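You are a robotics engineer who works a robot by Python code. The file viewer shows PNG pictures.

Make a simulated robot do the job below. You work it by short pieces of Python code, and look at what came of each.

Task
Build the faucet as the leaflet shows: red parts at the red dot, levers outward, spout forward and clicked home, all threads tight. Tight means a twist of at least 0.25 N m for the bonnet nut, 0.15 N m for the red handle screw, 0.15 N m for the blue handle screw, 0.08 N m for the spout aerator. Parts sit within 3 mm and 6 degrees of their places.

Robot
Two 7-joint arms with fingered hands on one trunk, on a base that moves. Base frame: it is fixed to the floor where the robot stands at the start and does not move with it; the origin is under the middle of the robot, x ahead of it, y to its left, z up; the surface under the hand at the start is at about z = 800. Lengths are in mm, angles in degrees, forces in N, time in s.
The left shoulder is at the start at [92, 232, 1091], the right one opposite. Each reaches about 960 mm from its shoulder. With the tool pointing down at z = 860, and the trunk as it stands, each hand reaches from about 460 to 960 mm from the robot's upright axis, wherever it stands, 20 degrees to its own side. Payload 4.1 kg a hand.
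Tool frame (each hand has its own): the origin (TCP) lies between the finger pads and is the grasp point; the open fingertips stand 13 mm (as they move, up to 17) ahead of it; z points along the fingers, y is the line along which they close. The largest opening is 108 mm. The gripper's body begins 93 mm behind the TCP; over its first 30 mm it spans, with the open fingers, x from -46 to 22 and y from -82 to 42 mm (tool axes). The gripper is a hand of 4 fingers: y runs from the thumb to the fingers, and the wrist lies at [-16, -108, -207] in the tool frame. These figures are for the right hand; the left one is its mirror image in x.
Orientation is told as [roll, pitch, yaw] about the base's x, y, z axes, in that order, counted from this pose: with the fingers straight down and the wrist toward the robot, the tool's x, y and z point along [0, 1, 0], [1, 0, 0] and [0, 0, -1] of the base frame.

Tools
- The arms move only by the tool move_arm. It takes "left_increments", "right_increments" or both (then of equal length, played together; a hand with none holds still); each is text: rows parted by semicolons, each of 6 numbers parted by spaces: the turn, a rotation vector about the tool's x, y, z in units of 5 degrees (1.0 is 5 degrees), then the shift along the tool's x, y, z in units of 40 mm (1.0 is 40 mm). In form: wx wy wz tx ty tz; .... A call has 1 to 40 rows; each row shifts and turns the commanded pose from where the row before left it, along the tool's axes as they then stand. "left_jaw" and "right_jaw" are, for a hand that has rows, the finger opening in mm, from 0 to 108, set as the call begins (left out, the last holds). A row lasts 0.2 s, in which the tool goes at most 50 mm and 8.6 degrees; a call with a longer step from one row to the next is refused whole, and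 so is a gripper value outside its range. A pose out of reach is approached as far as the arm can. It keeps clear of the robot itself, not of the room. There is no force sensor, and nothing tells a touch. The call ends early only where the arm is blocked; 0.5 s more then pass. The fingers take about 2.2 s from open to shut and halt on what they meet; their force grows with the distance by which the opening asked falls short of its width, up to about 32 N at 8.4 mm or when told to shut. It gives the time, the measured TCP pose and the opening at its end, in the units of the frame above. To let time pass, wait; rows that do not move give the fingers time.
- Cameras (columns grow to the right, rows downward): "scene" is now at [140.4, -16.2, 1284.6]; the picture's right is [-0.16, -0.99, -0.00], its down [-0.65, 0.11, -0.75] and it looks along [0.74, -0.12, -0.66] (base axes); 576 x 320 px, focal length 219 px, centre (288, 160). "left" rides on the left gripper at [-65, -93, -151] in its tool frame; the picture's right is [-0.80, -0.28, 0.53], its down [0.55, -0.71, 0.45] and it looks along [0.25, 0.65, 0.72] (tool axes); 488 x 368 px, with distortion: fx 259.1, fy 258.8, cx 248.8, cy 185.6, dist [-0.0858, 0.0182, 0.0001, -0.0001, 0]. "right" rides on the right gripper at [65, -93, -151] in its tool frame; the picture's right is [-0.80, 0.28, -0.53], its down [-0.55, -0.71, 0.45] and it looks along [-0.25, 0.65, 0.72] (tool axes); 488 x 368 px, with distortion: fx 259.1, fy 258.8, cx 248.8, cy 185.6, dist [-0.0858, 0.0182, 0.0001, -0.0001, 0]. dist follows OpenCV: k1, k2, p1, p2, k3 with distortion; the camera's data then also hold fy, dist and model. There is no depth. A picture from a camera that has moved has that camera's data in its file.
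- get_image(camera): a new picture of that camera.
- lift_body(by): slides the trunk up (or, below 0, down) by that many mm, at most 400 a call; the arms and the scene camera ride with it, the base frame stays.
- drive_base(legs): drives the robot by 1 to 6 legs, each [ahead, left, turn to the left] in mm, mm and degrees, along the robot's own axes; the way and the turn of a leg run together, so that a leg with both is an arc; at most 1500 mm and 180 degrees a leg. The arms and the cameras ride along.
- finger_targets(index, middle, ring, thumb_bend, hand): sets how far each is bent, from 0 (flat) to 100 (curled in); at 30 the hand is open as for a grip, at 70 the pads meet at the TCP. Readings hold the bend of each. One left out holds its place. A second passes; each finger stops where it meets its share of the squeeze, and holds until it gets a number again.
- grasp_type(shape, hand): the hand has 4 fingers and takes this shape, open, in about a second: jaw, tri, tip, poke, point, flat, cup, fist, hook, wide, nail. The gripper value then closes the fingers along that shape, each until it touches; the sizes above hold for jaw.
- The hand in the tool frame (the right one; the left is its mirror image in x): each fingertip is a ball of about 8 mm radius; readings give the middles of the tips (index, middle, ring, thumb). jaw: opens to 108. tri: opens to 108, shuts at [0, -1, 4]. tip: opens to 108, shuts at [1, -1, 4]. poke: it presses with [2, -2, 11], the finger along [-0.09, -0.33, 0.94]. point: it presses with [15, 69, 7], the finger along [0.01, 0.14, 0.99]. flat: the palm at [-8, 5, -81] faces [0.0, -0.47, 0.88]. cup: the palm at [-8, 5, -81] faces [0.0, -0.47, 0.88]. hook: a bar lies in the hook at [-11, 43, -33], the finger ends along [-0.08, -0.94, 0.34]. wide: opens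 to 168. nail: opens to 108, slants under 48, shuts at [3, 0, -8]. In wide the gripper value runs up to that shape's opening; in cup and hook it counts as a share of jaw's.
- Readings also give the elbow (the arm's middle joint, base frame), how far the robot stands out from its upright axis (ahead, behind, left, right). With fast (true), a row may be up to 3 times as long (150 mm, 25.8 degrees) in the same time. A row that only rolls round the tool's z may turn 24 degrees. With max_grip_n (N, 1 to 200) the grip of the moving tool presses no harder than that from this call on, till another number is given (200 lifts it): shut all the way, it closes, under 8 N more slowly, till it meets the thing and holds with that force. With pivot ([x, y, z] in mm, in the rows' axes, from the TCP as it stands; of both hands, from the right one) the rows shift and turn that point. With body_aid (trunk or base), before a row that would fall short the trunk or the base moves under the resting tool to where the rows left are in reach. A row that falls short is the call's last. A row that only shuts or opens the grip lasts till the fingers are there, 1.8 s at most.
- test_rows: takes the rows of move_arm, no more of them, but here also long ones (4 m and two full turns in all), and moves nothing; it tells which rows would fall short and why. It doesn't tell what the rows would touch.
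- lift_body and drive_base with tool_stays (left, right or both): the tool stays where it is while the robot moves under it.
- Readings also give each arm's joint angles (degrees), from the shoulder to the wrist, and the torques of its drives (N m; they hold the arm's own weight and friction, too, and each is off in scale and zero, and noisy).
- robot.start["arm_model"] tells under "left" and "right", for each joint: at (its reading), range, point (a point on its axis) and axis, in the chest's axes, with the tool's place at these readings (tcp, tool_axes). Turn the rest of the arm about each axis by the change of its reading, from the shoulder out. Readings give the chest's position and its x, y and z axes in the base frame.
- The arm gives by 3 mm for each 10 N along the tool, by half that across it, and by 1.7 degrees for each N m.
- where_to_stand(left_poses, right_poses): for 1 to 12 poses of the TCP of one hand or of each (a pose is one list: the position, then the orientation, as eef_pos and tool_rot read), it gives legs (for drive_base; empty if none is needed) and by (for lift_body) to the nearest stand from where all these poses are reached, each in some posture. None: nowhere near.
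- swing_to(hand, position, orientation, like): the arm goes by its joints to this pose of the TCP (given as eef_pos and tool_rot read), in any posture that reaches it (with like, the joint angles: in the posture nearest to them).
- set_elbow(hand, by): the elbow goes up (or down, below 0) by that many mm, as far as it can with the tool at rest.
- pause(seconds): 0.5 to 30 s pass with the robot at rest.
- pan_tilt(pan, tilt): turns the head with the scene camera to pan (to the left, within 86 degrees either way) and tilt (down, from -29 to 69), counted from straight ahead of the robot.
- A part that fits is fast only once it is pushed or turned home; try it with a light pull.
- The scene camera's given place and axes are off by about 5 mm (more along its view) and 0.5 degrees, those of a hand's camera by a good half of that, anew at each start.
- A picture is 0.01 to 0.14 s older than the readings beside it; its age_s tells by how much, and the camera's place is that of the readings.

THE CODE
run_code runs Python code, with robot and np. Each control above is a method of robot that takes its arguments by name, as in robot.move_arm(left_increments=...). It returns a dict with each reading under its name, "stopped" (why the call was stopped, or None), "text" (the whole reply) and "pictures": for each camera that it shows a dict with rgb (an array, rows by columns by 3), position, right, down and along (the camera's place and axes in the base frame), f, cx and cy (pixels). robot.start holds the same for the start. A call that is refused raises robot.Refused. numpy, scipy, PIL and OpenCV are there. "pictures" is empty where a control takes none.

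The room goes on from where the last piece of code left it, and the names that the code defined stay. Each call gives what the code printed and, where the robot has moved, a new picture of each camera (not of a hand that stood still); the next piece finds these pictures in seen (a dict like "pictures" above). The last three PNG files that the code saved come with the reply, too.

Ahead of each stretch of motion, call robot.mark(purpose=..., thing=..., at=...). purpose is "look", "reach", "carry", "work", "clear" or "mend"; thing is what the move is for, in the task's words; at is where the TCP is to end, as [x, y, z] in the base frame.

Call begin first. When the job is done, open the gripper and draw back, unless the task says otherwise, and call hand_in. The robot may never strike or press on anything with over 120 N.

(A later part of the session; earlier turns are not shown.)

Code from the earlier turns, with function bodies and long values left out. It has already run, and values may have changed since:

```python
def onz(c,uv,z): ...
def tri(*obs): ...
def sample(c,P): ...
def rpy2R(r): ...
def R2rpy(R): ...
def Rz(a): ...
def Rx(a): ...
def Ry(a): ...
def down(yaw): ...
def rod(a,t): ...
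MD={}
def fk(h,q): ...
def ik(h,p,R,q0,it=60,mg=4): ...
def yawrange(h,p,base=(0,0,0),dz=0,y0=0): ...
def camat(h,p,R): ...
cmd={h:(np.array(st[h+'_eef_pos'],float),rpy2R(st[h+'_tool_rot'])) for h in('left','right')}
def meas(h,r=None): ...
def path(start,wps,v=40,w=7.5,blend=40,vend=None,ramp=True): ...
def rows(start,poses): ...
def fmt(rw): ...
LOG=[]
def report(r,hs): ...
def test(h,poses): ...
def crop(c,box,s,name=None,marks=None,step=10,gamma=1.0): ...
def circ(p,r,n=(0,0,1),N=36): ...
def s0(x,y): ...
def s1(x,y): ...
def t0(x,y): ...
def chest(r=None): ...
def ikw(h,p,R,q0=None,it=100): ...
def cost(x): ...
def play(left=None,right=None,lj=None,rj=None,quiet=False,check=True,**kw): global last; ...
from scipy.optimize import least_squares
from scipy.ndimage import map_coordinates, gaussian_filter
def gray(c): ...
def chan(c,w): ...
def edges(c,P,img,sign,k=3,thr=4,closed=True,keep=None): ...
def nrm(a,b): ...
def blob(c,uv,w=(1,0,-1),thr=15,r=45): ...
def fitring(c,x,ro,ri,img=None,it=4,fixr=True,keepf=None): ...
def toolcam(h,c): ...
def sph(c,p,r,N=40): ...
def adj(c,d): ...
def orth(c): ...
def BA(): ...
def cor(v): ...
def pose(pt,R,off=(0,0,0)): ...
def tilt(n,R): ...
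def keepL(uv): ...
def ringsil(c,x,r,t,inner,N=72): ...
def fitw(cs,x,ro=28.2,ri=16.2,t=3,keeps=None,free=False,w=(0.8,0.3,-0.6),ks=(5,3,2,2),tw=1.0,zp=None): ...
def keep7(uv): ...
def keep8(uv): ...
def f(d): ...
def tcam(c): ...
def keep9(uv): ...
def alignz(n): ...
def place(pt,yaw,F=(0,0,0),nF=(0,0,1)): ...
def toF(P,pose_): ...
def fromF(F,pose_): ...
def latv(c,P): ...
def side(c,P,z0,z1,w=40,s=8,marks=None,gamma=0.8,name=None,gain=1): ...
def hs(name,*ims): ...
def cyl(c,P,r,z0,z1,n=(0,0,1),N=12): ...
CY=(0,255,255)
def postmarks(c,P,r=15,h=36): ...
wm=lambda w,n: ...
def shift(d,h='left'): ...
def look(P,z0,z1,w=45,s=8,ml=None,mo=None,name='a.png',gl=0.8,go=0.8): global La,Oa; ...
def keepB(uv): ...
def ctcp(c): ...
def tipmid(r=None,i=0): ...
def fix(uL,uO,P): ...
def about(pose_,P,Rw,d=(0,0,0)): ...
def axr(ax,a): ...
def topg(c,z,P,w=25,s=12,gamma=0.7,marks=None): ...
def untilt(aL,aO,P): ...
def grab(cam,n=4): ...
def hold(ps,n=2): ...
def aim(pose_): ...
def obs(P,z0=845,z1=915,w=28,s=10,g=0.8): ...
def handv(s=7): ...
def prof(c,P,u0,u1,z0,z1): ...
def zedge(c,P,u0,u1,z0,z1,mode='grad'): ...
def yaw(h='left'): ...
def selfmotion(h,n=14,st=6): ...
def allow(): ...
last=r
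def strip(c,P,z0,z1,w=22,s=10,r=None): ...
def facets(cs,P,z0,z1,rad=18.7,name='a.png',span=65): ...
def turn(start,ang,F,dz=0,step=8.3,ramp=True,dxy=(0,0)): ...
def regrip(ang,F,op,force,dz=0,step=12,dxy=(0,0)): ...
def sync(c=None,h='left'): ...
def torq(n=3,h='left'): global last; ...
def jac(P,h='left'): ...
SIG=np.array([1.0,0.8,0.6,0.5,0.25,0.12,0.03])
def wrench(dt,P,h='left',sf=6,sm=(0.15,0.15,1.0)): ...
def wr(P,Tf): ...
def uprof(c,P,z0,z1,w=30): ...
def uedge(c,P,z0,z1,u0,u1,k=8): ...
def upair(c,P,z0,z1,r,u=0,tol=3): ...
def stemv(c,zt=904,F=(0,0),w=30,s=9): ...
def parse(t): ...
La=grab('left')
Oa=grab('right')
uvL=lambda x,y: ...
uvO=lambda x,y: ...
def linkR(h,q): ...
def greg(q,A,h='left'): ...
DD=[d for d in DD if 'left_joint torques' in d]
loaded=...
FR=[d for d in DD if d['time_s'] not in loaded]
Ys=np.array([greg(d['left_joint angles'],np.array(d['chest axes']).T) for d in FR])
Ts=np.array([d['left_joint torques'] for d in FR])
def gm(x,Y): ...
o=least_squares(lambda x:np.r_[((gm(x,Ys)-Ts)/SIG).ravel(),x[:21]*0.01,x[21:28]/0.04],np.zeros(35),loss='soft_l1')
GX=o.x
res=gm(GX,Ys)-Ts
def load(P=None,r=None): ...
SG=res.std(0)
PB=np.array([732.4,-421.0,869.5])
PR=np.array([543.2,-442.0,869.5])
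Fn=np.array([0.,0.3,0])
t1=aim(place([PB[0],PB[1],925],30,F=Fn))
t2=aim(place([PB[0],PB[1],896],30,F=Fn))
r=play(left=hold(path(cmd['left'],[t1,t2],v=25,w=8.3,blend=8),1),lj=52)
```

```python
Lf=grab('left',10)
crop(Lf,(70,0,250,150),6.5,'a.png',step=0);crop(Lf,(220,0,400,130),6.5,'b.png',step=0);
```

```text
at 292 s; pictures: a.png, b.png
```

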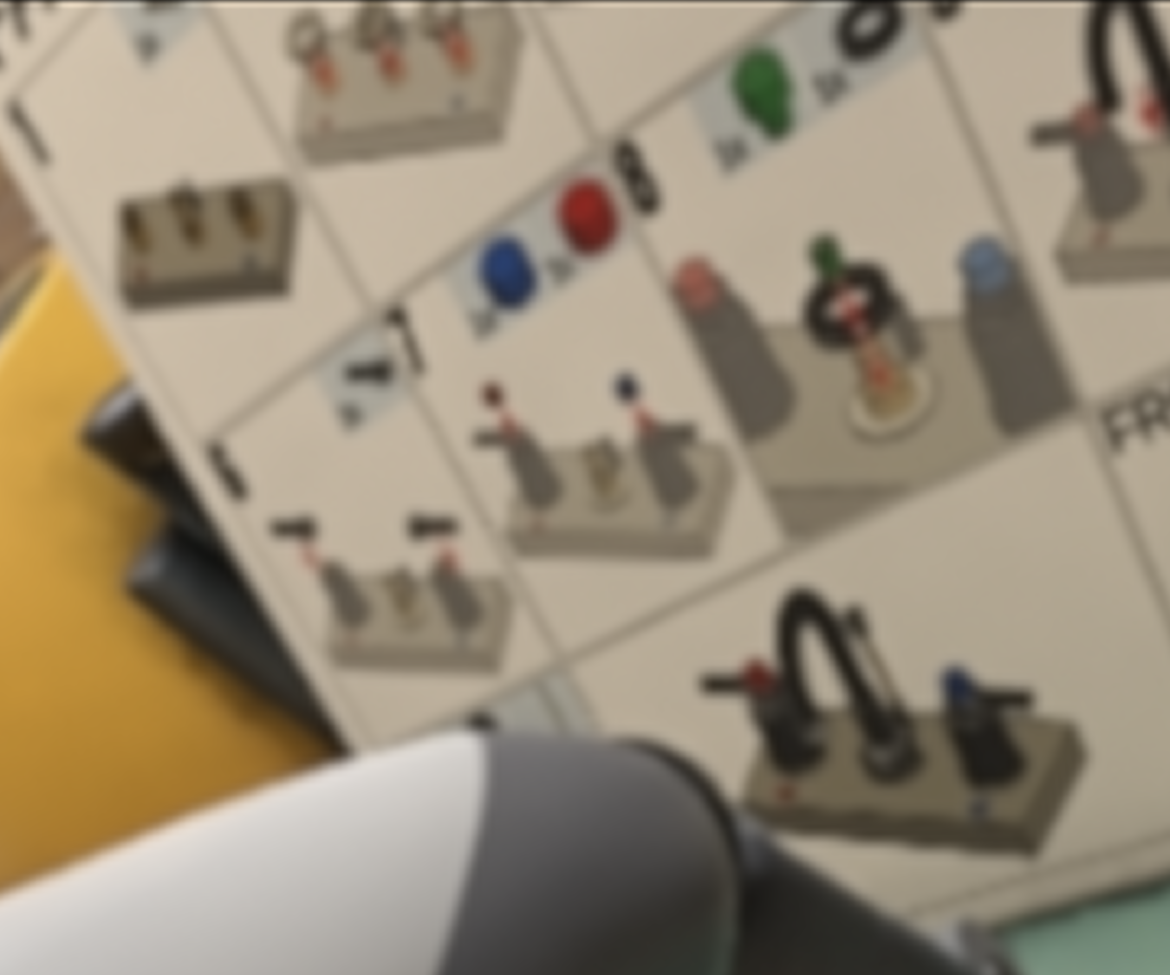

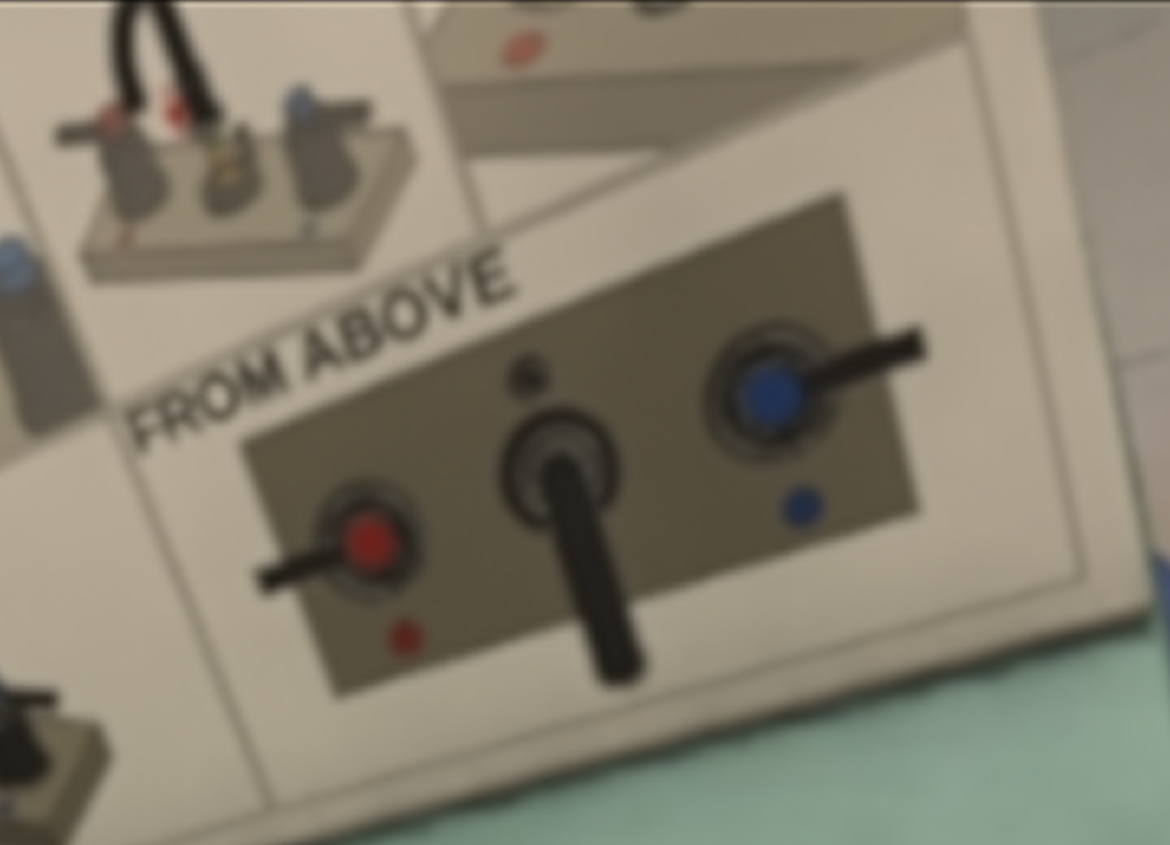

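```python
r=play(left=hold(path(cmd['left'],[shift([3.0,-0.5,-8]),shift([3.0,-0.5,-19.5])],v=7,blend=3),1));print(load())
La=grab('left')
def nutv(c,zt,F=(0,0),w=30,s=9):
    zF=zt-(meas('left')[0][2]+ctcp(c)[0][2])/2
    return topg(tcam(c),zF,(0,0),w,s,marks=[(circ([F[0],F[1],zF],19),CY),(circ([F[0],F[1],zF],6.5),CY)])
hs('b.png',stemv(La,F=Fn),nutv(La,881.4,Fn))
```

```text
left t 292.9 pos [ 733.9 -420.4  877.6] rot [0.1, 0.1, 29.7] err [-1.95  1.06  0.4 ] [ 0.04  0.14 -0.3 ] open 51.7 q [ 109   10 -105   71   82  -76  115] 
[-0.06 -0.4  -0.26  0.05 -0.11  0.04]
at 293 s; pictures: scene, left, b.png
```

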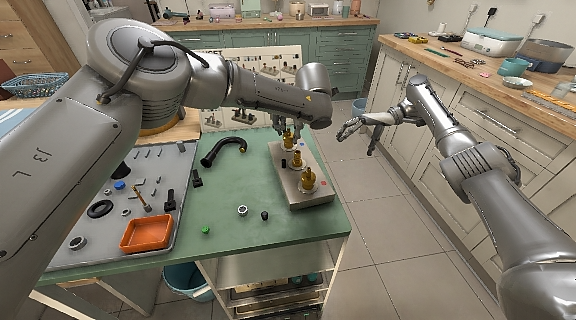

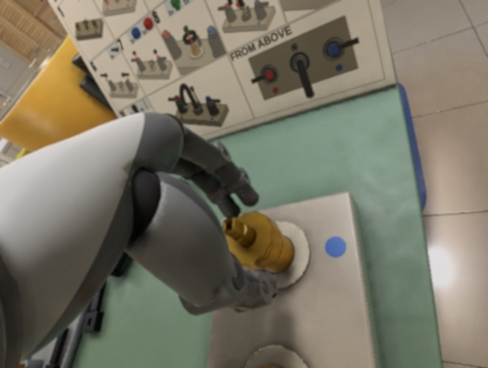

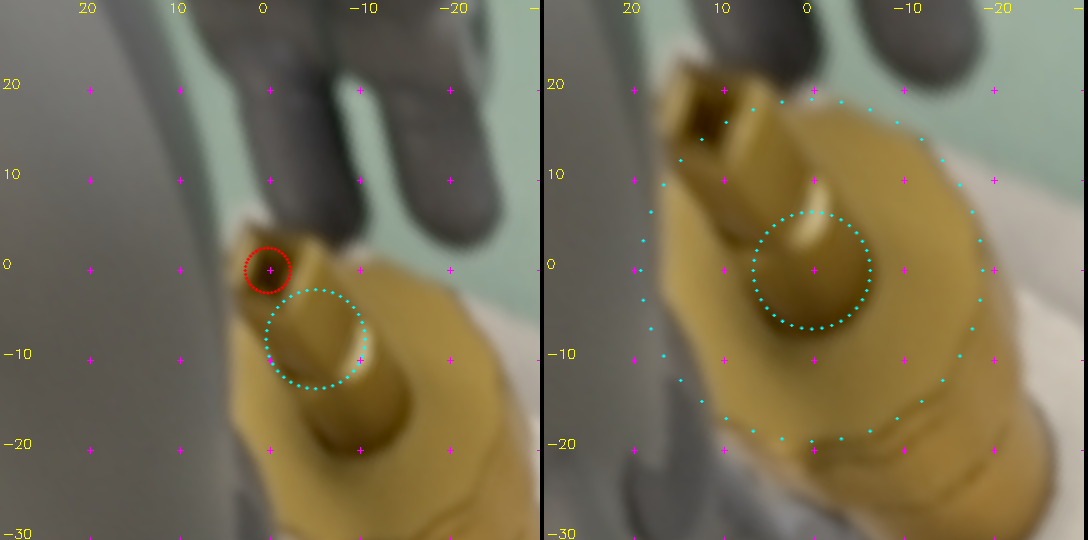

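```python
robot.mark(purpose='work',thing='bonnet nut (blue side): screw down',at=[733,-421,872])
Fn=np.array([-0.3,0.3,0])
r=play(left=[cmd['left']],lj=0,max_grip_n=20);print(r['left_fingertips'],load())
L0=grab('left')
r=play(left=hold(turn(cmd['left'],-50,Fn,dz=-1.5,step=7,dxy=(-0.6,0.3)),1));print(r['left_fingertips'],load(),r['left_elbow'])
La=grab('left');Oa=grab('right')
hs('b.png',nutv(L0,881.4,Fn),nutv(La,881.2,Fn))
hs('a.png',side(Oa,PB,835,915,28,9.5))
```

```text
left t 294.2 pos [ 733.9 -420.2  877.4] rot [0.1, 0.1, 29.7] err [-1.95  1.26  0.2 ] [ 0.04  0.14 -0.3 ] open 34.4 q [ 109   10 -105   71   82  -76  115] 
[[-9.5, 21.6, 4.5], [9.5, 22.7, 3.9], [27.1, -6.8, -61.6], [1.7, -26.4, 2.8]] [ 0.07 -1.11  0.43  0.02 -0.09  0.12]
left t 296.7 pos [ 733.8 -420.5  876. ] rot [-0.2, 0.0, -20.1] err [-1.22  0.93  0.3 ] [-0.19  0.07 -0.1 ] open 31.1 q [ 105   24 -104   85   70  -46   78] 
[[-9.5, 21.6, 4.5], [9.5, 20.8, 3.4], [26.9, -3.7, -70.7], [2.4, -24.7, 2.8]] [-4.64 -2.15 -0.02 -0.08  0.04 -0.07] [465.0, -82.6, 1187.8]
at 297 s; pictures: scene, left, b.png, a.png
```

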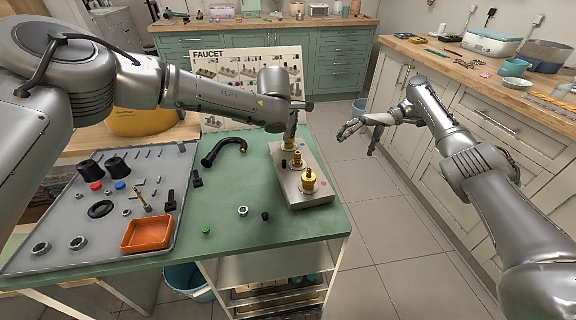

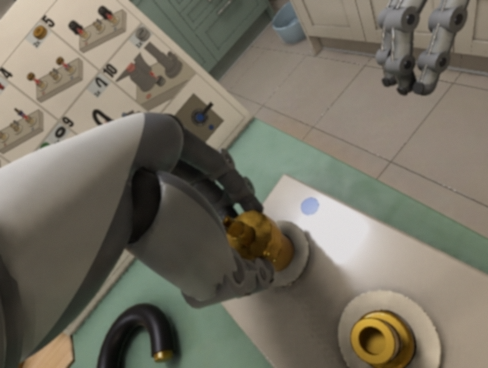

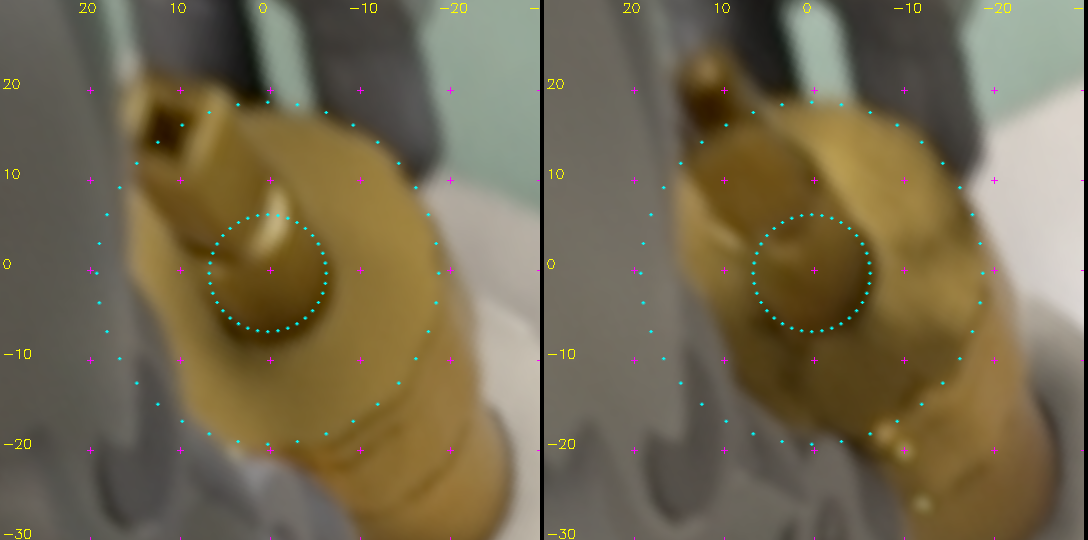

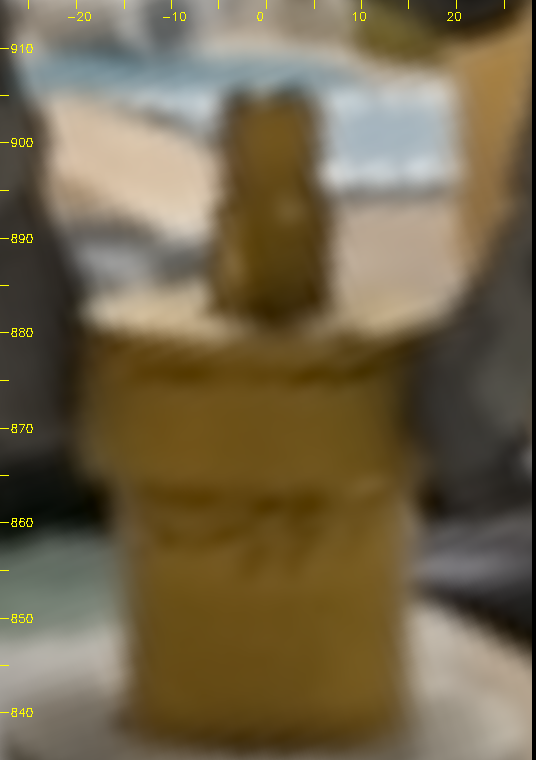

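```python
r=play(left=hold(turn(cmd['left'],-70,Fn,dz=-1.2,step=7.5,dxy=(1.2,0.6)),1));print(r['left_fingertips'],load(),r['left_elbow'],allow())
La=grab('left');Oa=grab('right')
hs('a.png',nutv(La,881,Fn),side(Oa,PB,835,915,28,7))
```

```text
left t 299.6 pos [ 732.6 -421.   875.5] rot [-0.1, -0.4, -90.0] err [-3.14 -0.25  1.  ] [-0.4  0.1 -0. ] open 30.6 q [ 92  19 -72  54 115 -62 -42] 
[[-10.5, 21.6, 3.8], [9.5, 20.8, 3.4], [26.9, -3.7, -70.7], [2.4, -24.7, 2.8]] [ 0.48 -0.89 -4.4   0.06 -0.06  0.08] [474.8, -99.6, 1104.1] ["left joints allow a turn about the tool's z of: [10.0, -150.0]"]
at 300 s; pictures: scene, left, a.png
```

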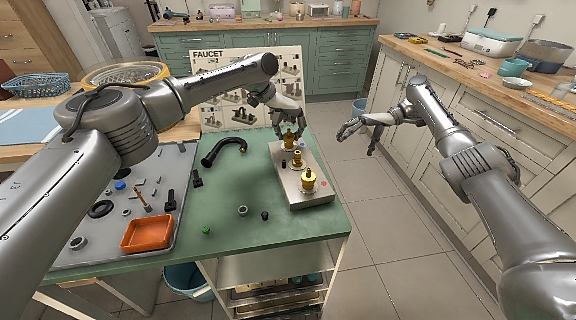

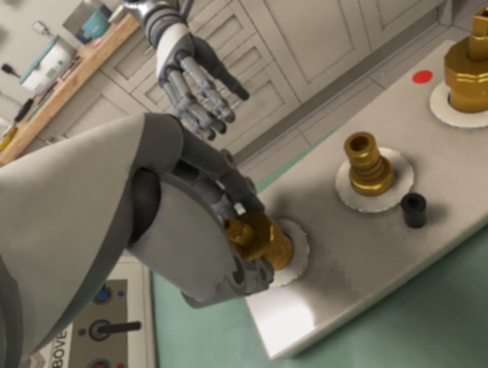

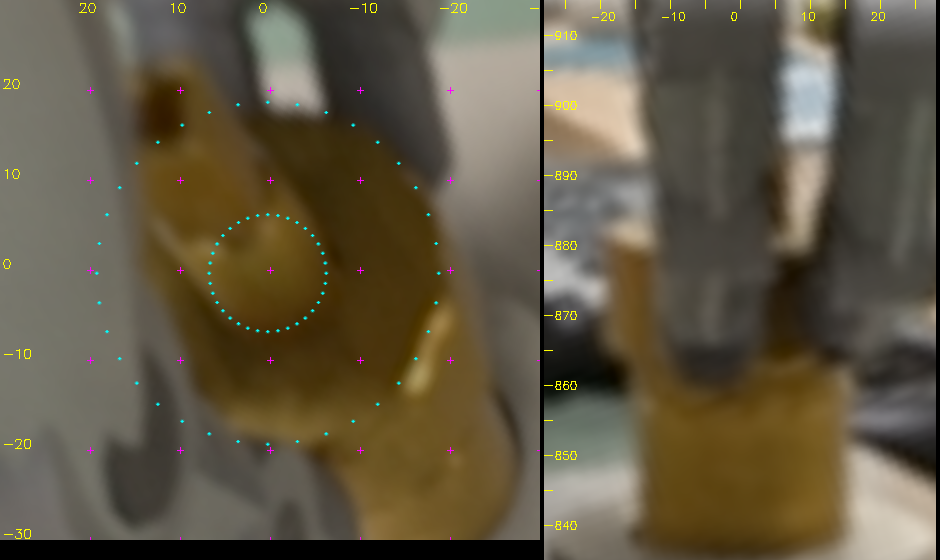

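```python
def holeF(c,zt=904,w=6,F0=(0,0),zT=None):
    zF=zt-((meas('left')[0][2]+ctcp(c)[0][2])/2 if zT is None else zT)
    xs=np.arange(-w,w,0.1);X,Y=np.meshgrid(xs+F0[0],xs+F0[1],indexing='ij')
    g=sample(tcam(c),np.stack([X,Y,np.full_like(X,zF)],-1)).astype(np.float32).sum(2)
    g=gaussian_filter(g,10);i=np.unravel_index(g.argmin(),g.shape);return np.array([X[i],Y[i],0])
C30=np.array([735.85,-421.46])
print(cmd['left'][0])
def back(z,extra=(1.2,0.4),y0=30,op=50):
    tgt=(np.r_[C30+extra,z],down(y0))
    ps=hold(path(cmd['left'],[tgt],v=30,w=14,blend=1),1)
    play(left=[cmd['left']],lj=op,quiet=True)
    r=play(left=ps,fast=True);c=grab('left');F=holeF(c);print('stem F',F[:2],load()[[0,1,2,5]]);return c,F
La,F=back(876.0)
Oa=grab('right')
hs('a.png',stemv(La,F=F),side(Oa,PB,835,915,28,7))
```

```text
[ 735.74 -420.75  874.5 ]
left t 303.8 pos [ 733.4 -420.9  875.9] rot [-0.1, 0.3, 29.9] err [-3.65  0.16 -0.1 ] [-0.24  0.21 -0.1 ] open 50.6 q [ 112   10 -109   71   86  -72  115] 
stem F [-0.7  0.2] [-0.6   0.31  0.52  0.  ]
at 304 s; pictures: scene, left, a.png
```

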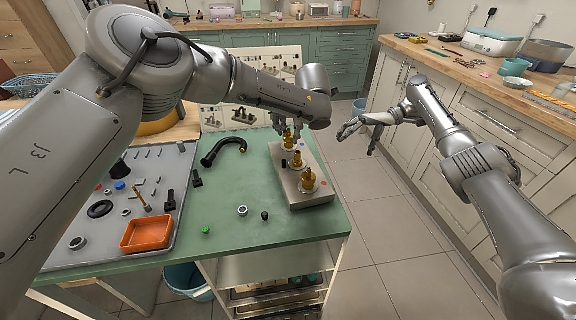

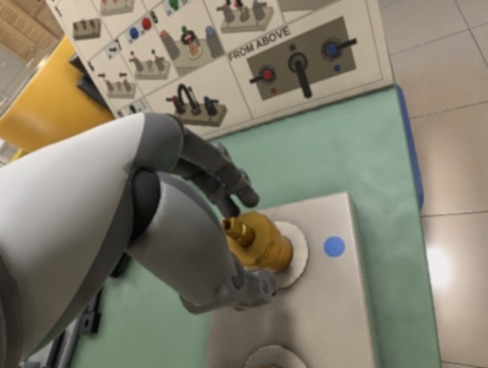

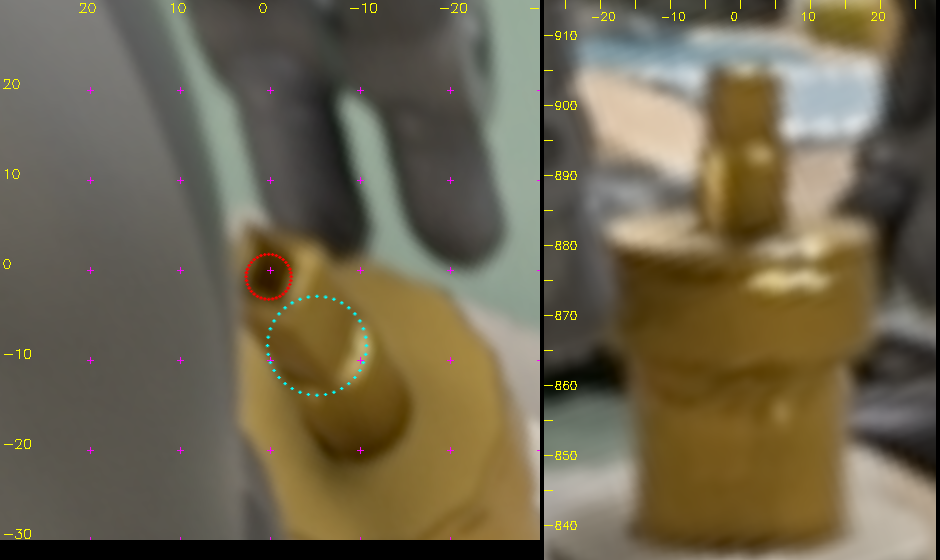

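```python
def nutz(O,P):
    # dark groove under the nut's rim on the near side, and bottom edge
    return zedge(O,P,-8,0,868,880,'min'),zedge(O,P,-8,4,855,867,'min')
def strokeB(dz=-2.0,force=20,y0=30,y1=-90,close=True):
    if close: play(left=[cmd['left']],lj=0,max_grip_n=force,quiet=True)
    A=np.r_[C30,0]+Rz(30)@Fn;z0=cmd['left'][0][2];ys=yaw()
    n=int(np.ceil((ys-y1)/8.2))+1;w=np.ones(n);w[0]=w[-1]=0.5;t=np.cumsum(w)/w.sum();ps=[]
    for k in t:
        y=ys+(y1-ys)*k;c=[np.interp(y,[-90,0,30],v) for v in([0.6,1.0,1.2],[0.9,1.0,0.4])]
        ps.append((A-Rz(y)@Fn+[c[0],c[1],z0+dz*min(1,0.4+0.6*k)],down(y)))
    r=play(left=hold(ps,1));w=load();print('load',w[[0,1,2,5]],r['left_fingertips']);return w
print(nutz(Oa,PB));O0=Oa
w=strokeB()
ok=np.hypot(w[0],w[1])<6 and last['left_opening']>26
if ok:
    La,F=back(875.5);Oa=grab('right');print(nutz(Oa,PB))
hs('a.png',stemv(grab('left'),F=F),side(O0,PB,835,915,28,7),side(Oa,PB,835,915,28,7))
```

```text
(875.4, 861.5)
left t 309.4 pos [ 731.7 -420.9  875.2] rot [-0.1, -0.1, -90.0] err [-4.04 -0.15  1.2 ] [-0.1  0.1 -0. ] open 29.3 q [ 92  18 -74  54 116 -62 -42] 
load [ 7.45 -2.39 -3.11  0.1 ] [[-10.3, 21.3, 3.8], [10.1, 21.8, 3.4], [28.1, -4.8, -71.3], [2.4, -24.5, 3.0]]
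at 309 s; pictures: scene, left, a.png
```

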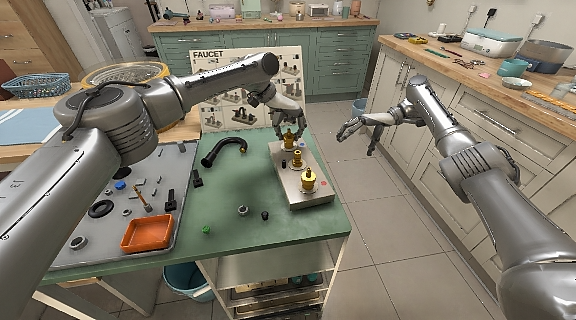

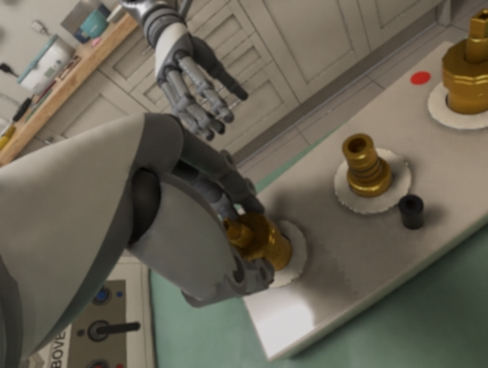

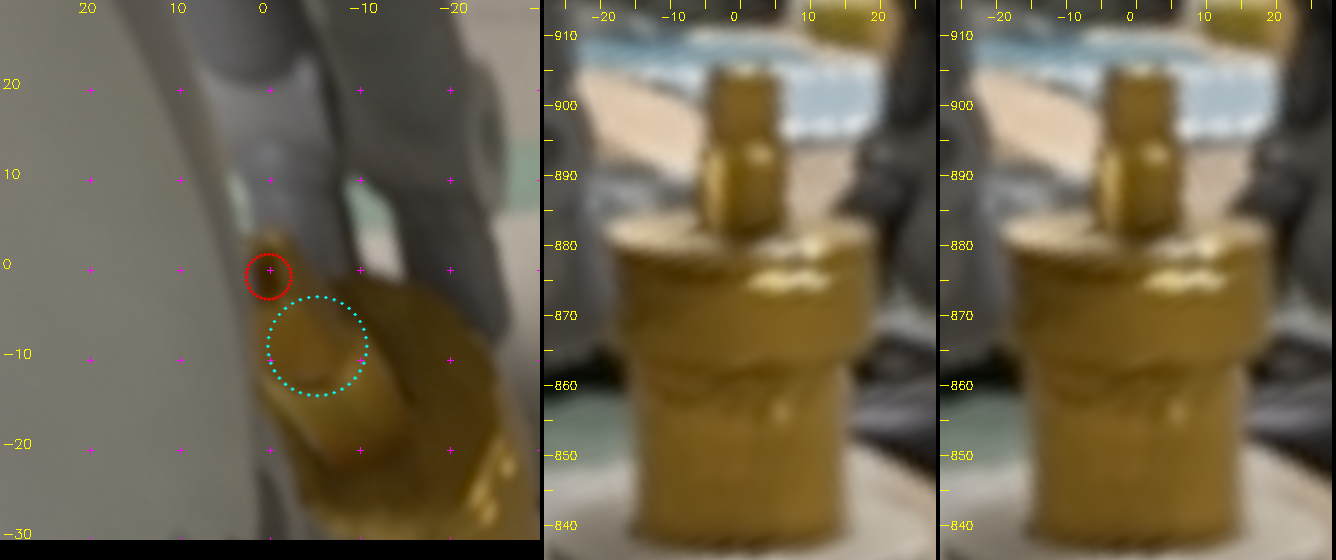

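```python
CX=[-0.5,0.8,1.2];CYY=[1.2,1.0,0.4]
def strokeB(dz=-2.0,force=20,y1=-90,close=True,step=8.2):
    if close: play(left=[cmd['left']],lj=0,max_grip_n=force,quiet=True)
    A=np.r_[C30,0]+Rz(30)@Fn;z0=cmd['left'][0][2];ys=yaw()
    n=int(np.ceil((ys-y1)/step))+1;w=np.ones(n);w[0]=w[-1]=0.5;t=np.cumsum(w)/w.sum();ps=[]
    for k in t:
        y=ys+(y1-ys)*k;c=[np.interp(y,[-90,0,30],v) for v in(CX,CYY)]
        ps.append((A-Rz(y)@Fn+[c[0],c[1],z0+dz*min(1,0.4+0.6*k)],down(y)))
    r=play(left=hold(ps,1));w=load();print('load',w[[0,1,2,5]],r['left_fingertips']);return w
TOT=240;ims=[]
La,F=back(875.3);Oa=grab('right');print(TOT,nutz(Oa,PB));ims.append(side(Oa,PB,835,915,24,7))
if np.linalg.norm(F[:2]-[-0.5,0.3])<1.6:
    w=strokeB();TOT+=120
    if abs(w[0])<12 and abs(w[1])<7 and last['left_opening']>26:
        La,F=back(874.7);Oa=grab('right');print(TOT,nutz(Oa,PB));ims.append(side(Oa,PB,835,915,24,7))
hs('a.png',stemv(grab('left'),F=F,w=20),*ims)
```

```text
left t 313.4 pos [ 732.1 -422.   874.6] rot [-0.1, 0.6, 29.8] err [-4.95 -0.94 -0.7 ] [-0.39  0.47 -0.2 ] open 50.1 q [ 115    8 -115   71   91  -68  115] 
stem F [-0.   0.1] [-0.8  -0.51  0.09  0.11]
240 (874.8, 861.1)
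left t 318.8 pos [ 731.7 -421.   873.2] rot [0.0, -0.3, -90.1] err [-2.94 -0.55 -0.1 ] [-0.3  0.  -0.1] open 31.4 q [ 93  19 -76  55 119 -60 -43] 
load [-0.83 -1.68 -4.89 -0.04] [[-10.1, 21.5, 4.4], [10.1, 23.2, 3.8], [26.8, -5.3, -71.2], [1.9, -25.0, 1.3]]
left t 322.9 pos [ 734.5 -420.5  874.3] rot [-0.2, -0.1, 29.8] err [-2.55  0.56 -0.4 ] [-0.12 -0.19 -0.2 ] open 50.1 q [ 116    8 -117   71   93  -66  116] 
stem F [-0.2  1.1] [ 0.29 -0.46  0.05  0.08]
360 (874.6, 860.4)
at 323 s; pictures: scene, left, a.png
```

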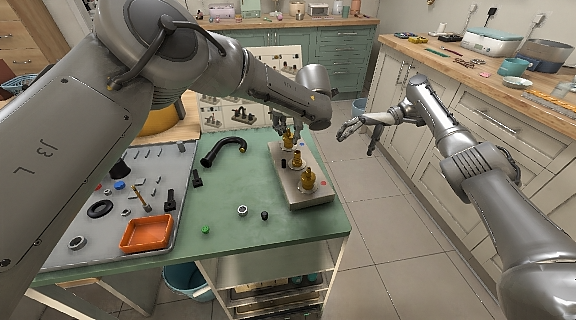

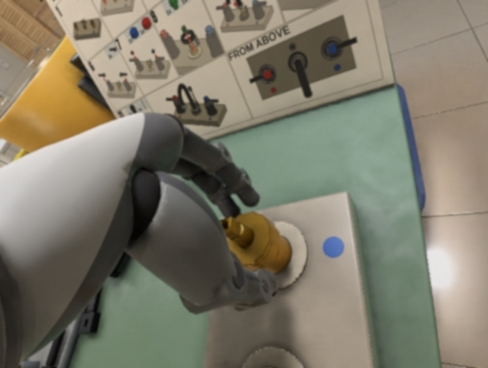

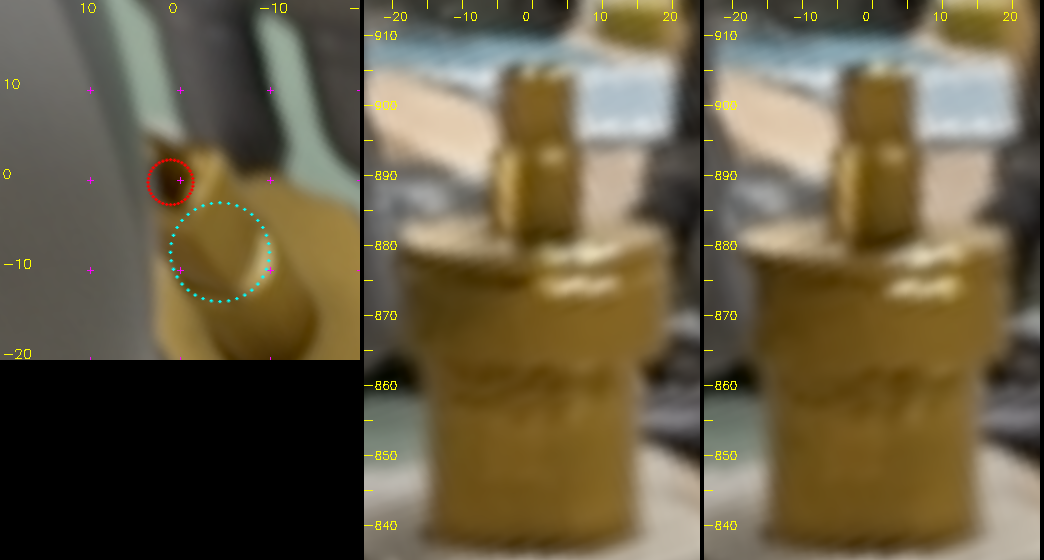

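```python
ims=[];z=874.7
for i in range(4):
    if np.linalg.norm(F[:2]-[-0.4,0.4])>1.6: print('off centre');break
    w=strokeB();TOT+=120
    if not(abs(w[0])<12 and abs(w[1])<7 and last['left_opening']>26 and w[5]>-0.25): print('load');break
    z-=0.63;La,F=back(z);Oa=grab('right');print(TOT,nutz(Oa,PB),last['left_elbow']);ims.append(side(Oa,PB,835,915,22,6))
hs('a.png',stemv(grab('left'),F=F,w=15),*ims)
```

```text
left t 328.3 pos [ 732.2 -419.8  873.2] rot [-0.1, -0.3, -90.0] err [-2.44  0.65  0.5 ] [-0.3  0.1 -0. ] open 30.6 q [ 93  19 -76  55 120 -60 -43] 
load [-4.62  0.39 -3.8  -0.03] [[-10.5, 21.3, 4.9], [8.6, 21.6, 2.9], [27.2, -4.1, -70.0], [2.0, -24.2, 3.1]]
left t 332.5 pos [ 734.3 -423.1  874.8] rot [0.0, 0.0, 30.2] err [-2.75 -2.04  0.73] [0.  0.  0.2] open 50.7 q [ 116    7 -117   70   93  -67  116] 
stem F [0.8 1.5] [-0.33  0.11  0.04  0.01]
480 (873.7, 859.4) [429.5, -208.1, 1212.5]
off centre
at 332 s; pictures: scene, a.png
```

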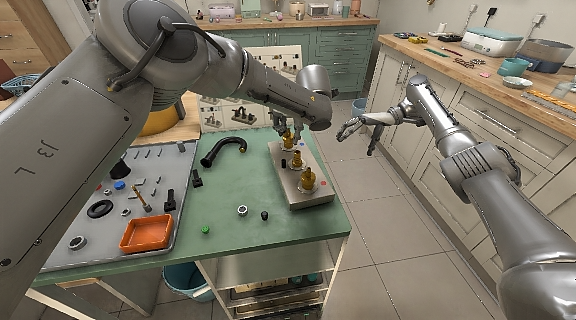

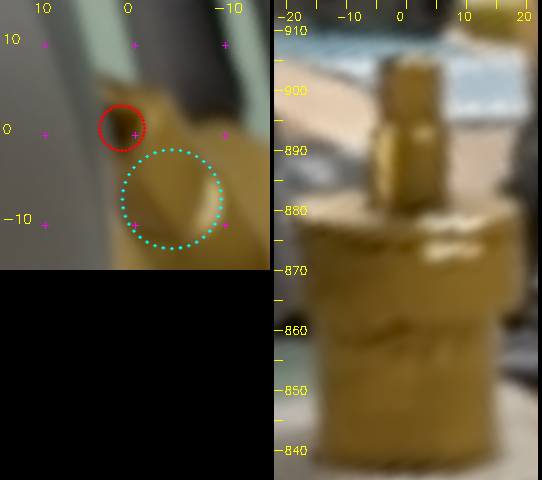

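```python
def strokeB(Fm,dz=-1.8,force=20,y1=-90,close=True,step=8.2):
    if close: play(left=[cmd['left']],lj=0,max_grip_n=force,quiet=True)
    Fu=Fn+0.7*(Fm-[-0.4,0.3,0])
    A=np.r_[C30,0]+Rz(30)@Fn;z0=cmd['left'][0][2];ys=yaw()
    n=int(np.ceil((ys-y1)/step))+1;w=np.ones(n);w[0]=w[-1]=0.5;t=np.cumsum(w)/w.sum();ps=[]
    for k in t:
        y=ys+(y1-ys)*k;c=[np.interp(y,[-90,0,30],v) for v in(CX,CYY)]
        ps.append((A-Rz(y)@Fu+[c[0],c[1],z0+dz*min(1,0.4+0.6*k)],down(y)))
    r=play(left=hold(ps,1));w=load();print('load',w[[0,1,2,5]],r['left_fingertips']);return w
ims=[]
for i in range(4):
    if np.linalg.norm(F[:2]-[-0.4,0.4])>2.5: print('off centre');break
    w=strokeB(F);TOT+=120
    if not(abs(w[0])<12 and abs(w[1])<7 and last['left_opening']>26 and w[5]>-0.25): print('load');break
    z-=0.63;La,F=back(z);Oa=grab('right');print(TOT,nutz(Oa,PB),last['left_elbow']);ims.append(side(Oa,PB,835,915,22,5))
hs('a.png',stemv(grab('left'),F=F,w=15),*ims)
```

```text
left t 337.9 pos [ 731.2 -419.4  872.5] rot [-0.1, -0.4, -90.5] err [-2.6   0.21  0.23] [-0.4  0.1 -0.5] open 30.4 q [ 94  19 -78  55 121 -60 -44] 
load [ 2.27 -1.2  -0.9   0.05] [[-9.2, 21.5, 3.5], [9.1, 22.5, 3.1], [26.7, -4.6, -70.8], [2.6, -24.8, 3.1]]
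left t 342.2 pos [ 734.2 -422.7  873.7] rot [-0.2, 0.3, 29.9] err [-2.85 -1.64  0.26] [-0.32  0.16 -0.1 ] open 50.6 q [ 115    8 -116   71   92  -67  116] 
stem F [0.7 0.9] [-0.71 -0.32  0.59  0.06]
600 (872.9, 859.7) [432.3, -204.7, 1214.0]
left t 347.4 pos [ 730.3 -421.3  870.4] rot [-0.3, -0.4, -90.1] err [-3.92 -1.62 -1.24] [-0.4  0.3 -0.1] open 28.8 q [ 93  19 -76  55 120 -60 -43] 
load [ 1.97  1.58 -3.45 -0.03] [[-9.4, 20.4, 4.4], [10.0, 22.9, 4.1], [28.2, -3.9, -70.6], [1.9, -25.5, 2.7]]
left t 351.5 pos [ 732.9 -420.5  870.6] rot [-0.1, 0.3, 29.8] err [-4.15  0.56 -2.21] [-0.24  0.21 -0.2 ] open 50.4 q [ 116    7 -118   71   94  -66  116] 
stem F [ 0.1 -0. ] [-1.82 -0.31  1.22  0.04]
720 (872.7, 858.8) [430.1, -207.5, 1216.3]
left t 356.9 pos [ 731.8 -420.6  870.3] rot [-0.1, -0.5, -90.4] err [-3.05 -0.5  -0.71] [-0.5  0.1 -0.4] open 30.0 q [ 93  19 -76  54 119 -60 -44] 
load [-7.29  3.09 -2.94 -0.14] [[-9.6, 22.4, 4.2], [8.9, 22.4, 3.2], [26.1, -4.2, -71.4], [2.0, -24.2, 2.5]]
left t 361.2 pos [ 734.7 -421.7  869. ] rot [-0.2, 0.3, 29.8] err [-2.35 -0.64 -3.18] [-0.32  0.16 -0.2 ] open 51.3 q [ 116    7 -117   71   93  -66  116] 
stem F [-0.3 -0.2] [-0.18 -0.41  0.15  0.04]
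840 (872.0, 858.5) [431.9, -208.3, 1213.4]
left t 366.8 pos [ 731.4 -420.5  868.7] rot [0.0, 0.0, -90.4] err [-3.59 -0.12 -1.68] [ 0.   0.  -0.4] open 29.3 q [ 92  19 -76  54 118 -60 -43] 
load [ 3.77 -1.29 -0.23 -0.  ] [[-10.0, 21.0, 4.4], [10.1, 22.9, 3.1], [26.9, -3.4, -71.4], [1.6, -25.2, 3.1]]
left t 370.9 pos [ 734.6 -421.6  867.8] rot [-0.1, 0.0, 29.5] err [-2.45 -0.54 -3.75] [-0.09 -0.05 -0.5 ] open 50.0 q [ 115    8 -116   71   91  -67  116] 
stem F [-0.5 -0.9] [-1.1  -0.2   0.83  0.04]
960 (871.3, 857.7) [432.0, -204.4, 1208.4]
at 371 s; pictures: scene, left, a.png
```

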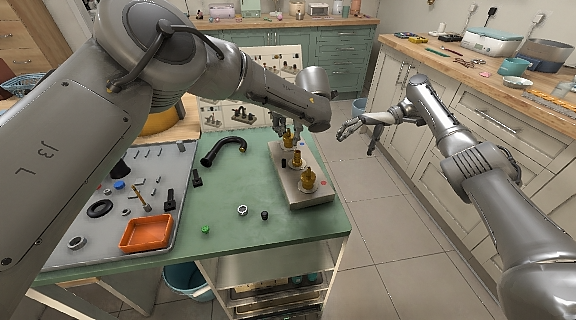

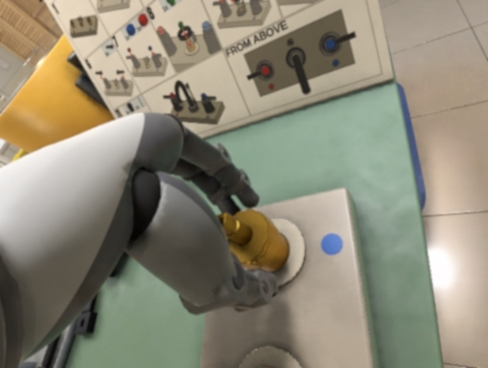

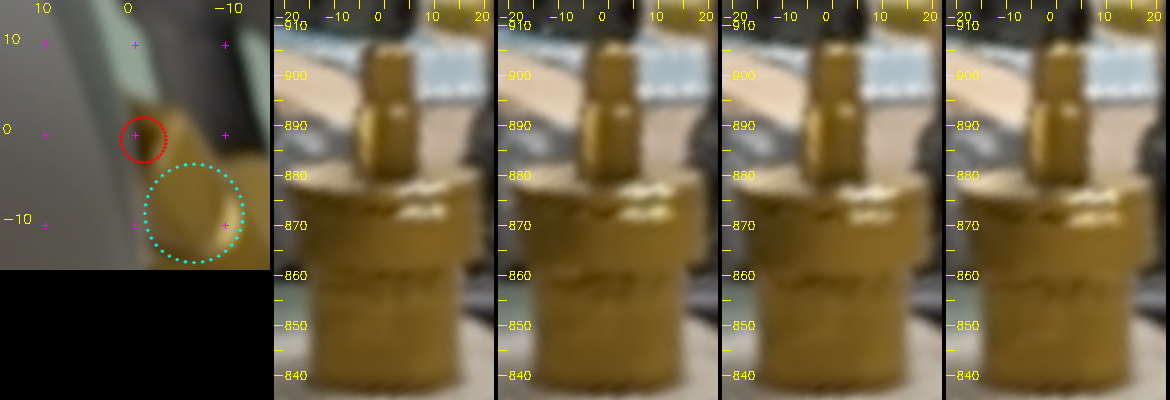

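```python
Oa=grab('right',8)
for P in (PR,PB):
    print(nutz(Oa,P),'stem top',zedge(Oa,P,-2,2,901,908),'shoulder',zedge(Oa,P,-4,0,890,896),'post',upair(Oa,P,840,850,15))
hs('a.png',side(Oa,PR,830,915,24,10),side(Oa,PB,830,915,24,10))
```

```text
(876.6, 856.6) stem top 904.4 shoulder 890.0 post (-13.7, 16.5, 1.4)
(871.4, 857.7) stem top 906.1 shoulder 894.4 post (-14.9, 15.1, 0.1)
at 371 s; pictures: a.png
```

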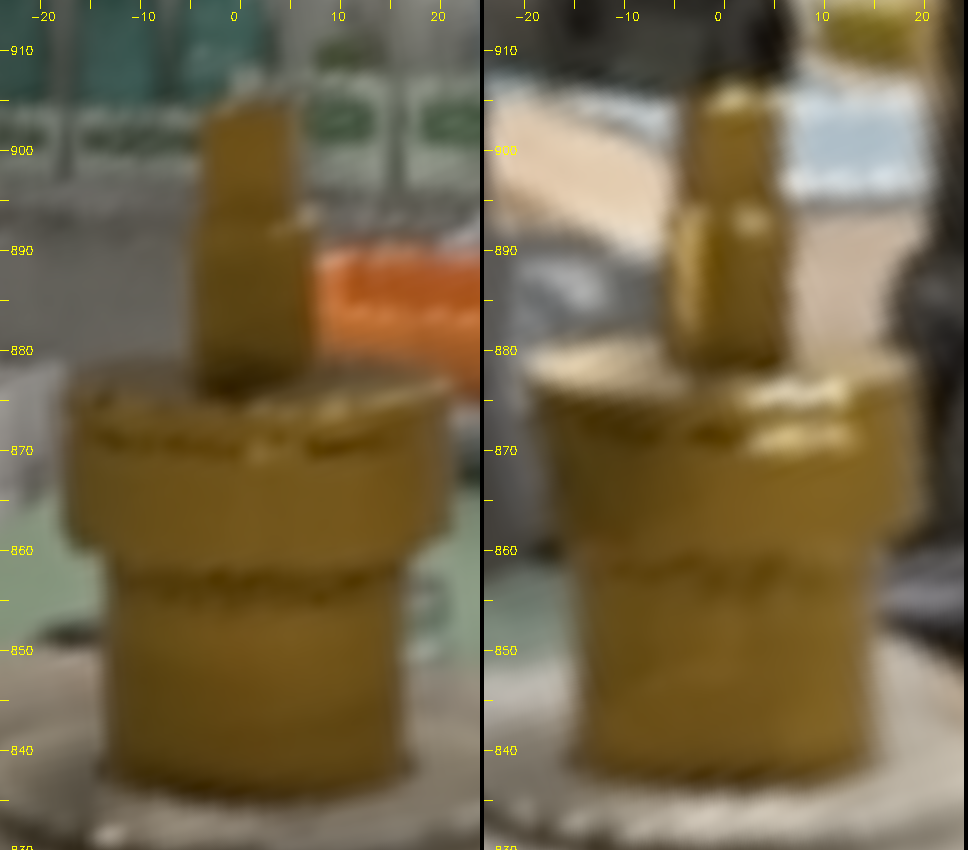

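```python
r=play(left=hold([shift([0,0,1.8]),shift([0,0,3.6])],1))
La=grab('left');F=holeF(La);print(F)
robot.mark(purpose='work',thing='bonnet nut (blue side): tighten',at=[733,-421,871])
Fu=Fn+0.7*(F-[-0.4,0.3,0])
r=play(left=[cmd['left']],lj=0,max_grip_n=200);w=load();print(w[[0,1,2,5]],r['left_fingertips'])
def tstep(ang,Fu,w,fz=-2.5,k=0.25,step=7,dz0=0):
    d=np.clip(-k*w[:2],-1.2,1.2);dz=dz0+float(np.clip(0.2*(fz-w[2]),-0.7,0.7))
    r=play(left=hold(turn(cmd['left'],ang,Fu,dz=dz,step=step,ramp=False,dxy=d),1),quiet=True);w=load()
    print('yaw %.0f lag %.1f'%(yaw(),r['left_tool_rot'][2]-yaw()),r['left_eef_pos'],'load',w[[0,1,2,5]],'j7',r['left_joint torques'][6],'open',r['left_opening'],[t[:2] for i,t in enumerate(r['left_fingertips']) if i!=2]);return w
while yaw()>-80:
    w=tstep(-14,Fu,w)
    if w[5]<-0.18 or np.hypot(w[0],w[1])>9: break
Oa=grab('right');La=grab('left')
hs('a.png',nutv(La,876,Fu),side(Oa,PB,830,915,24,7))
```

```text
left t 371.6 pos [ 734.5 -420.4  873. ] rot [0.0, -0.1, 29.4] err [-2.55  0.66 -2.15] [ 0.05 -0.09 -0.6 ] open 50.0 q [ 115    8 -116   71   91  -67  116] 
[0.8 0.8 0. ]
left t 373.1 pos [ 733.8 -420.6  872.3] rot [0.0, -0.1, 29.4] err [-3.25  0.46 -2.85] [ 0.05 -0.09 -0.6 ] open 26.1 q [ 115    8 -116   71   91  -67  116] 
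[ 0.58 -0.46  2.34 -0.01] [[-10.2, 21.6, 4.3], [11.7, 21.9, 3.9], [27.0, -8.0, -64.5], [1.7, -23.9, 4.0]]
yaw 16 lag -0.2 [733.1, -422.1, 870.7] load [ 3.65 -0.55  0.44 -0.08] j7 -0.02 open 26.0 [[-10.0, 21.4], [9.7, 22.3], [2.5, -24.7]]
yaw 2 lag -0.3 [732.7, -422.1, 870.6] load [-2.63  0.66  0.01 -0.01] j7 -0.07 open 26.1 [[-11.0, 20.7], [9.7, 22.3], [1.1, -24.3]]
yaw -12 lag -0.6 [732.9, -422.1, 870.3] load [ 1.05  0.22 -2.85 -0.12] j7 -0.08 open 26.0 [[-11.0, 20.7], [9.7, 22.3], [1.1, -24.3]]
yaw -26 lag -0.3 [733.0, -422.6, 870.3] load [ 1.27 -1.91 -0.17 -0.09] j7 -0.07 open 26.0 [[-10.2, 21.2], [9.7, 22.3], [2.0, -24.3]]
yaw -40 lag -0.3 [732.8, -422.3, 870.2] load [-2.4   0.42 -1.91 -0.02] j7 -0.07 open 25.8 [[-10.2, 21.2], [9.7, 22.3], [2.0, -24.3]]
yaw -54 lag -0.3 [732.4, -421.7, 871.5] load [ 1.21  1.44 -3.11 -0.09] j7 -0.14 open 25.7 [[-10.2, 21.2], [8.8, 21.6], [2.0, -24.3]]
yaw -68 lag -0.8 [732.3, -421.6, 871.5] load [ 1.92  2.   -3.96 -0.01] j7 -0.19 open 25.7 [[-10.2, 21.2], [8.8, 21.6], [1.4, -24.2]]
yaw -82 lag -0.2 [732.2, -421.6, 871.4] load [ 0.05  2.82 -3.18  0.03] j7 -0.12 open 25.5 [[-10.2, 21.2], [8.8, 21.6], [1.4, -24.2]]
at 382 s; pictures: scene, left, a.png
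```

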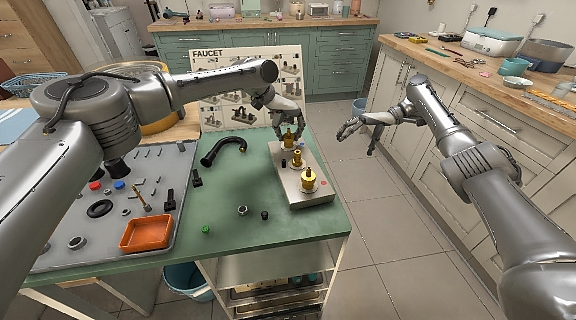

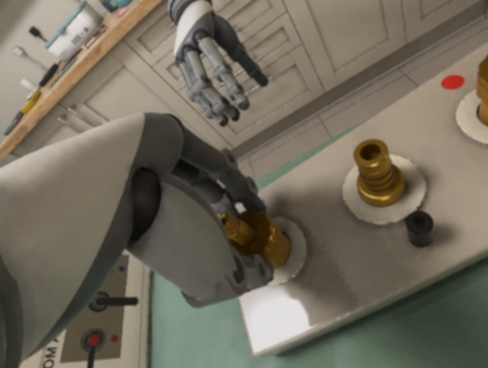

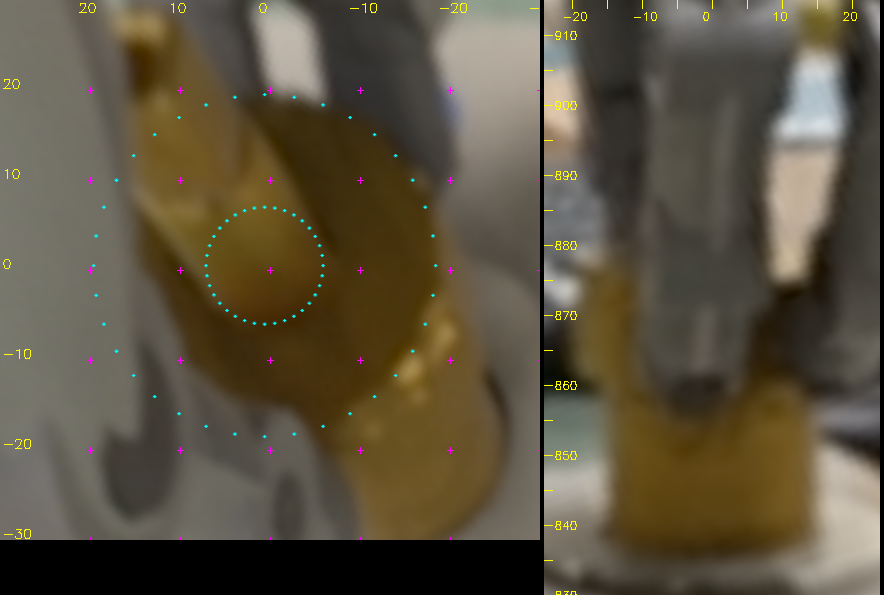

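```python
TOT+=112
def rgrip(ang,Fu,dxy=(1.5,-0.6),dz=0.5,op=50):
    ps=hold(turn(cmd['left'],ang,Fu,dz,step=13,dxy=dxy),1)
    play(left=[cmd['left']],lj=op,quiet=True);play(left=ps,fast=True)
    c=grab('left');F=holeF(c);print('stem F',F[:2]);return c,F
La,F=rgrip(102,Fu)
Oa=grab('right');print(nutz(Oa,PB));O0=Oa
if np.linalg.norm(F[:2]-[-0.2,0.4])<2.5:
    Fu=Fn+0.7*(F-[-0.4,0.3,0])
    r=play(left=[cmd['left']],lj=0,max_grip_n=200);w=load();print(w[[0,1,2,5]],r['left_fingertips'])
    while yaw()>-80:
        w=tstep(-14,Fu,w,k=0.18);TOT+=14
        if w[5]<-0.18 or np.hypot(w[0],w[1])>8: break
Oa=grab('right');La=grab('left')
hs('a.png',nutv(La,876,Fu),side(O0,PB,830,915,24,7),side(Oa,PB,830,915,24,7))
```

```text
left t 385.6 pos [ 735.5 -421.8  871.8] rot [-0.1, 0.0, 19.6] err [-1.74  0.28 -1.96] [-0.09 -0.03 -0.4 ] open 50.5 q [ 116   10 -118   76   88  -59  111] 
stem F [0.2 0.2]
(871.3, 856.9)
left t 386.9 pos [ 735.2 -421.9  871.5] rot [-0.1, 0.1, 19.5] err [-2.04  0.18 -2.26] [-0.13  0.06 -0.5 ] open 31.4 q [ 116   10 -118   76   88  -59  111] 
[ 1.02 -0.64 -0.17  0.14] [[-9.5, 20.7, 3.8], [9.2, 23.3, 4.7], [27.1, -7.2, -61.8], [2.6, -26.2, 3.2]]
yaw 6 lag -0.3 [735.0, -423.4, 869.7] load [-0.48  2.83 -0.28  0.02] j7 -0.14 open 25.0 [[-8.8, 19.4], [10.1, 22.3], [0.9, -25.6]]
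yaw -8 lag -0.1 [734.7, -423.6, 869.4] load [ 2.55  2.73 -2.68 -0.16] j7 -0.28 open 25.1 [[-8.8, 19.4], [8.5, 20.5], [1.8, -26.0]]
yaw -22 lag 0.4 [732.8, -424.4, 870.0] load [ 4.37 -0.38 -0.72 -0.32] j7 -0.29 open 25.1 [[-8.3, 19.2], [8.5, 20.5], [1.8, -26.0]]
at 390 s; pictures: scene, left, a.png
```

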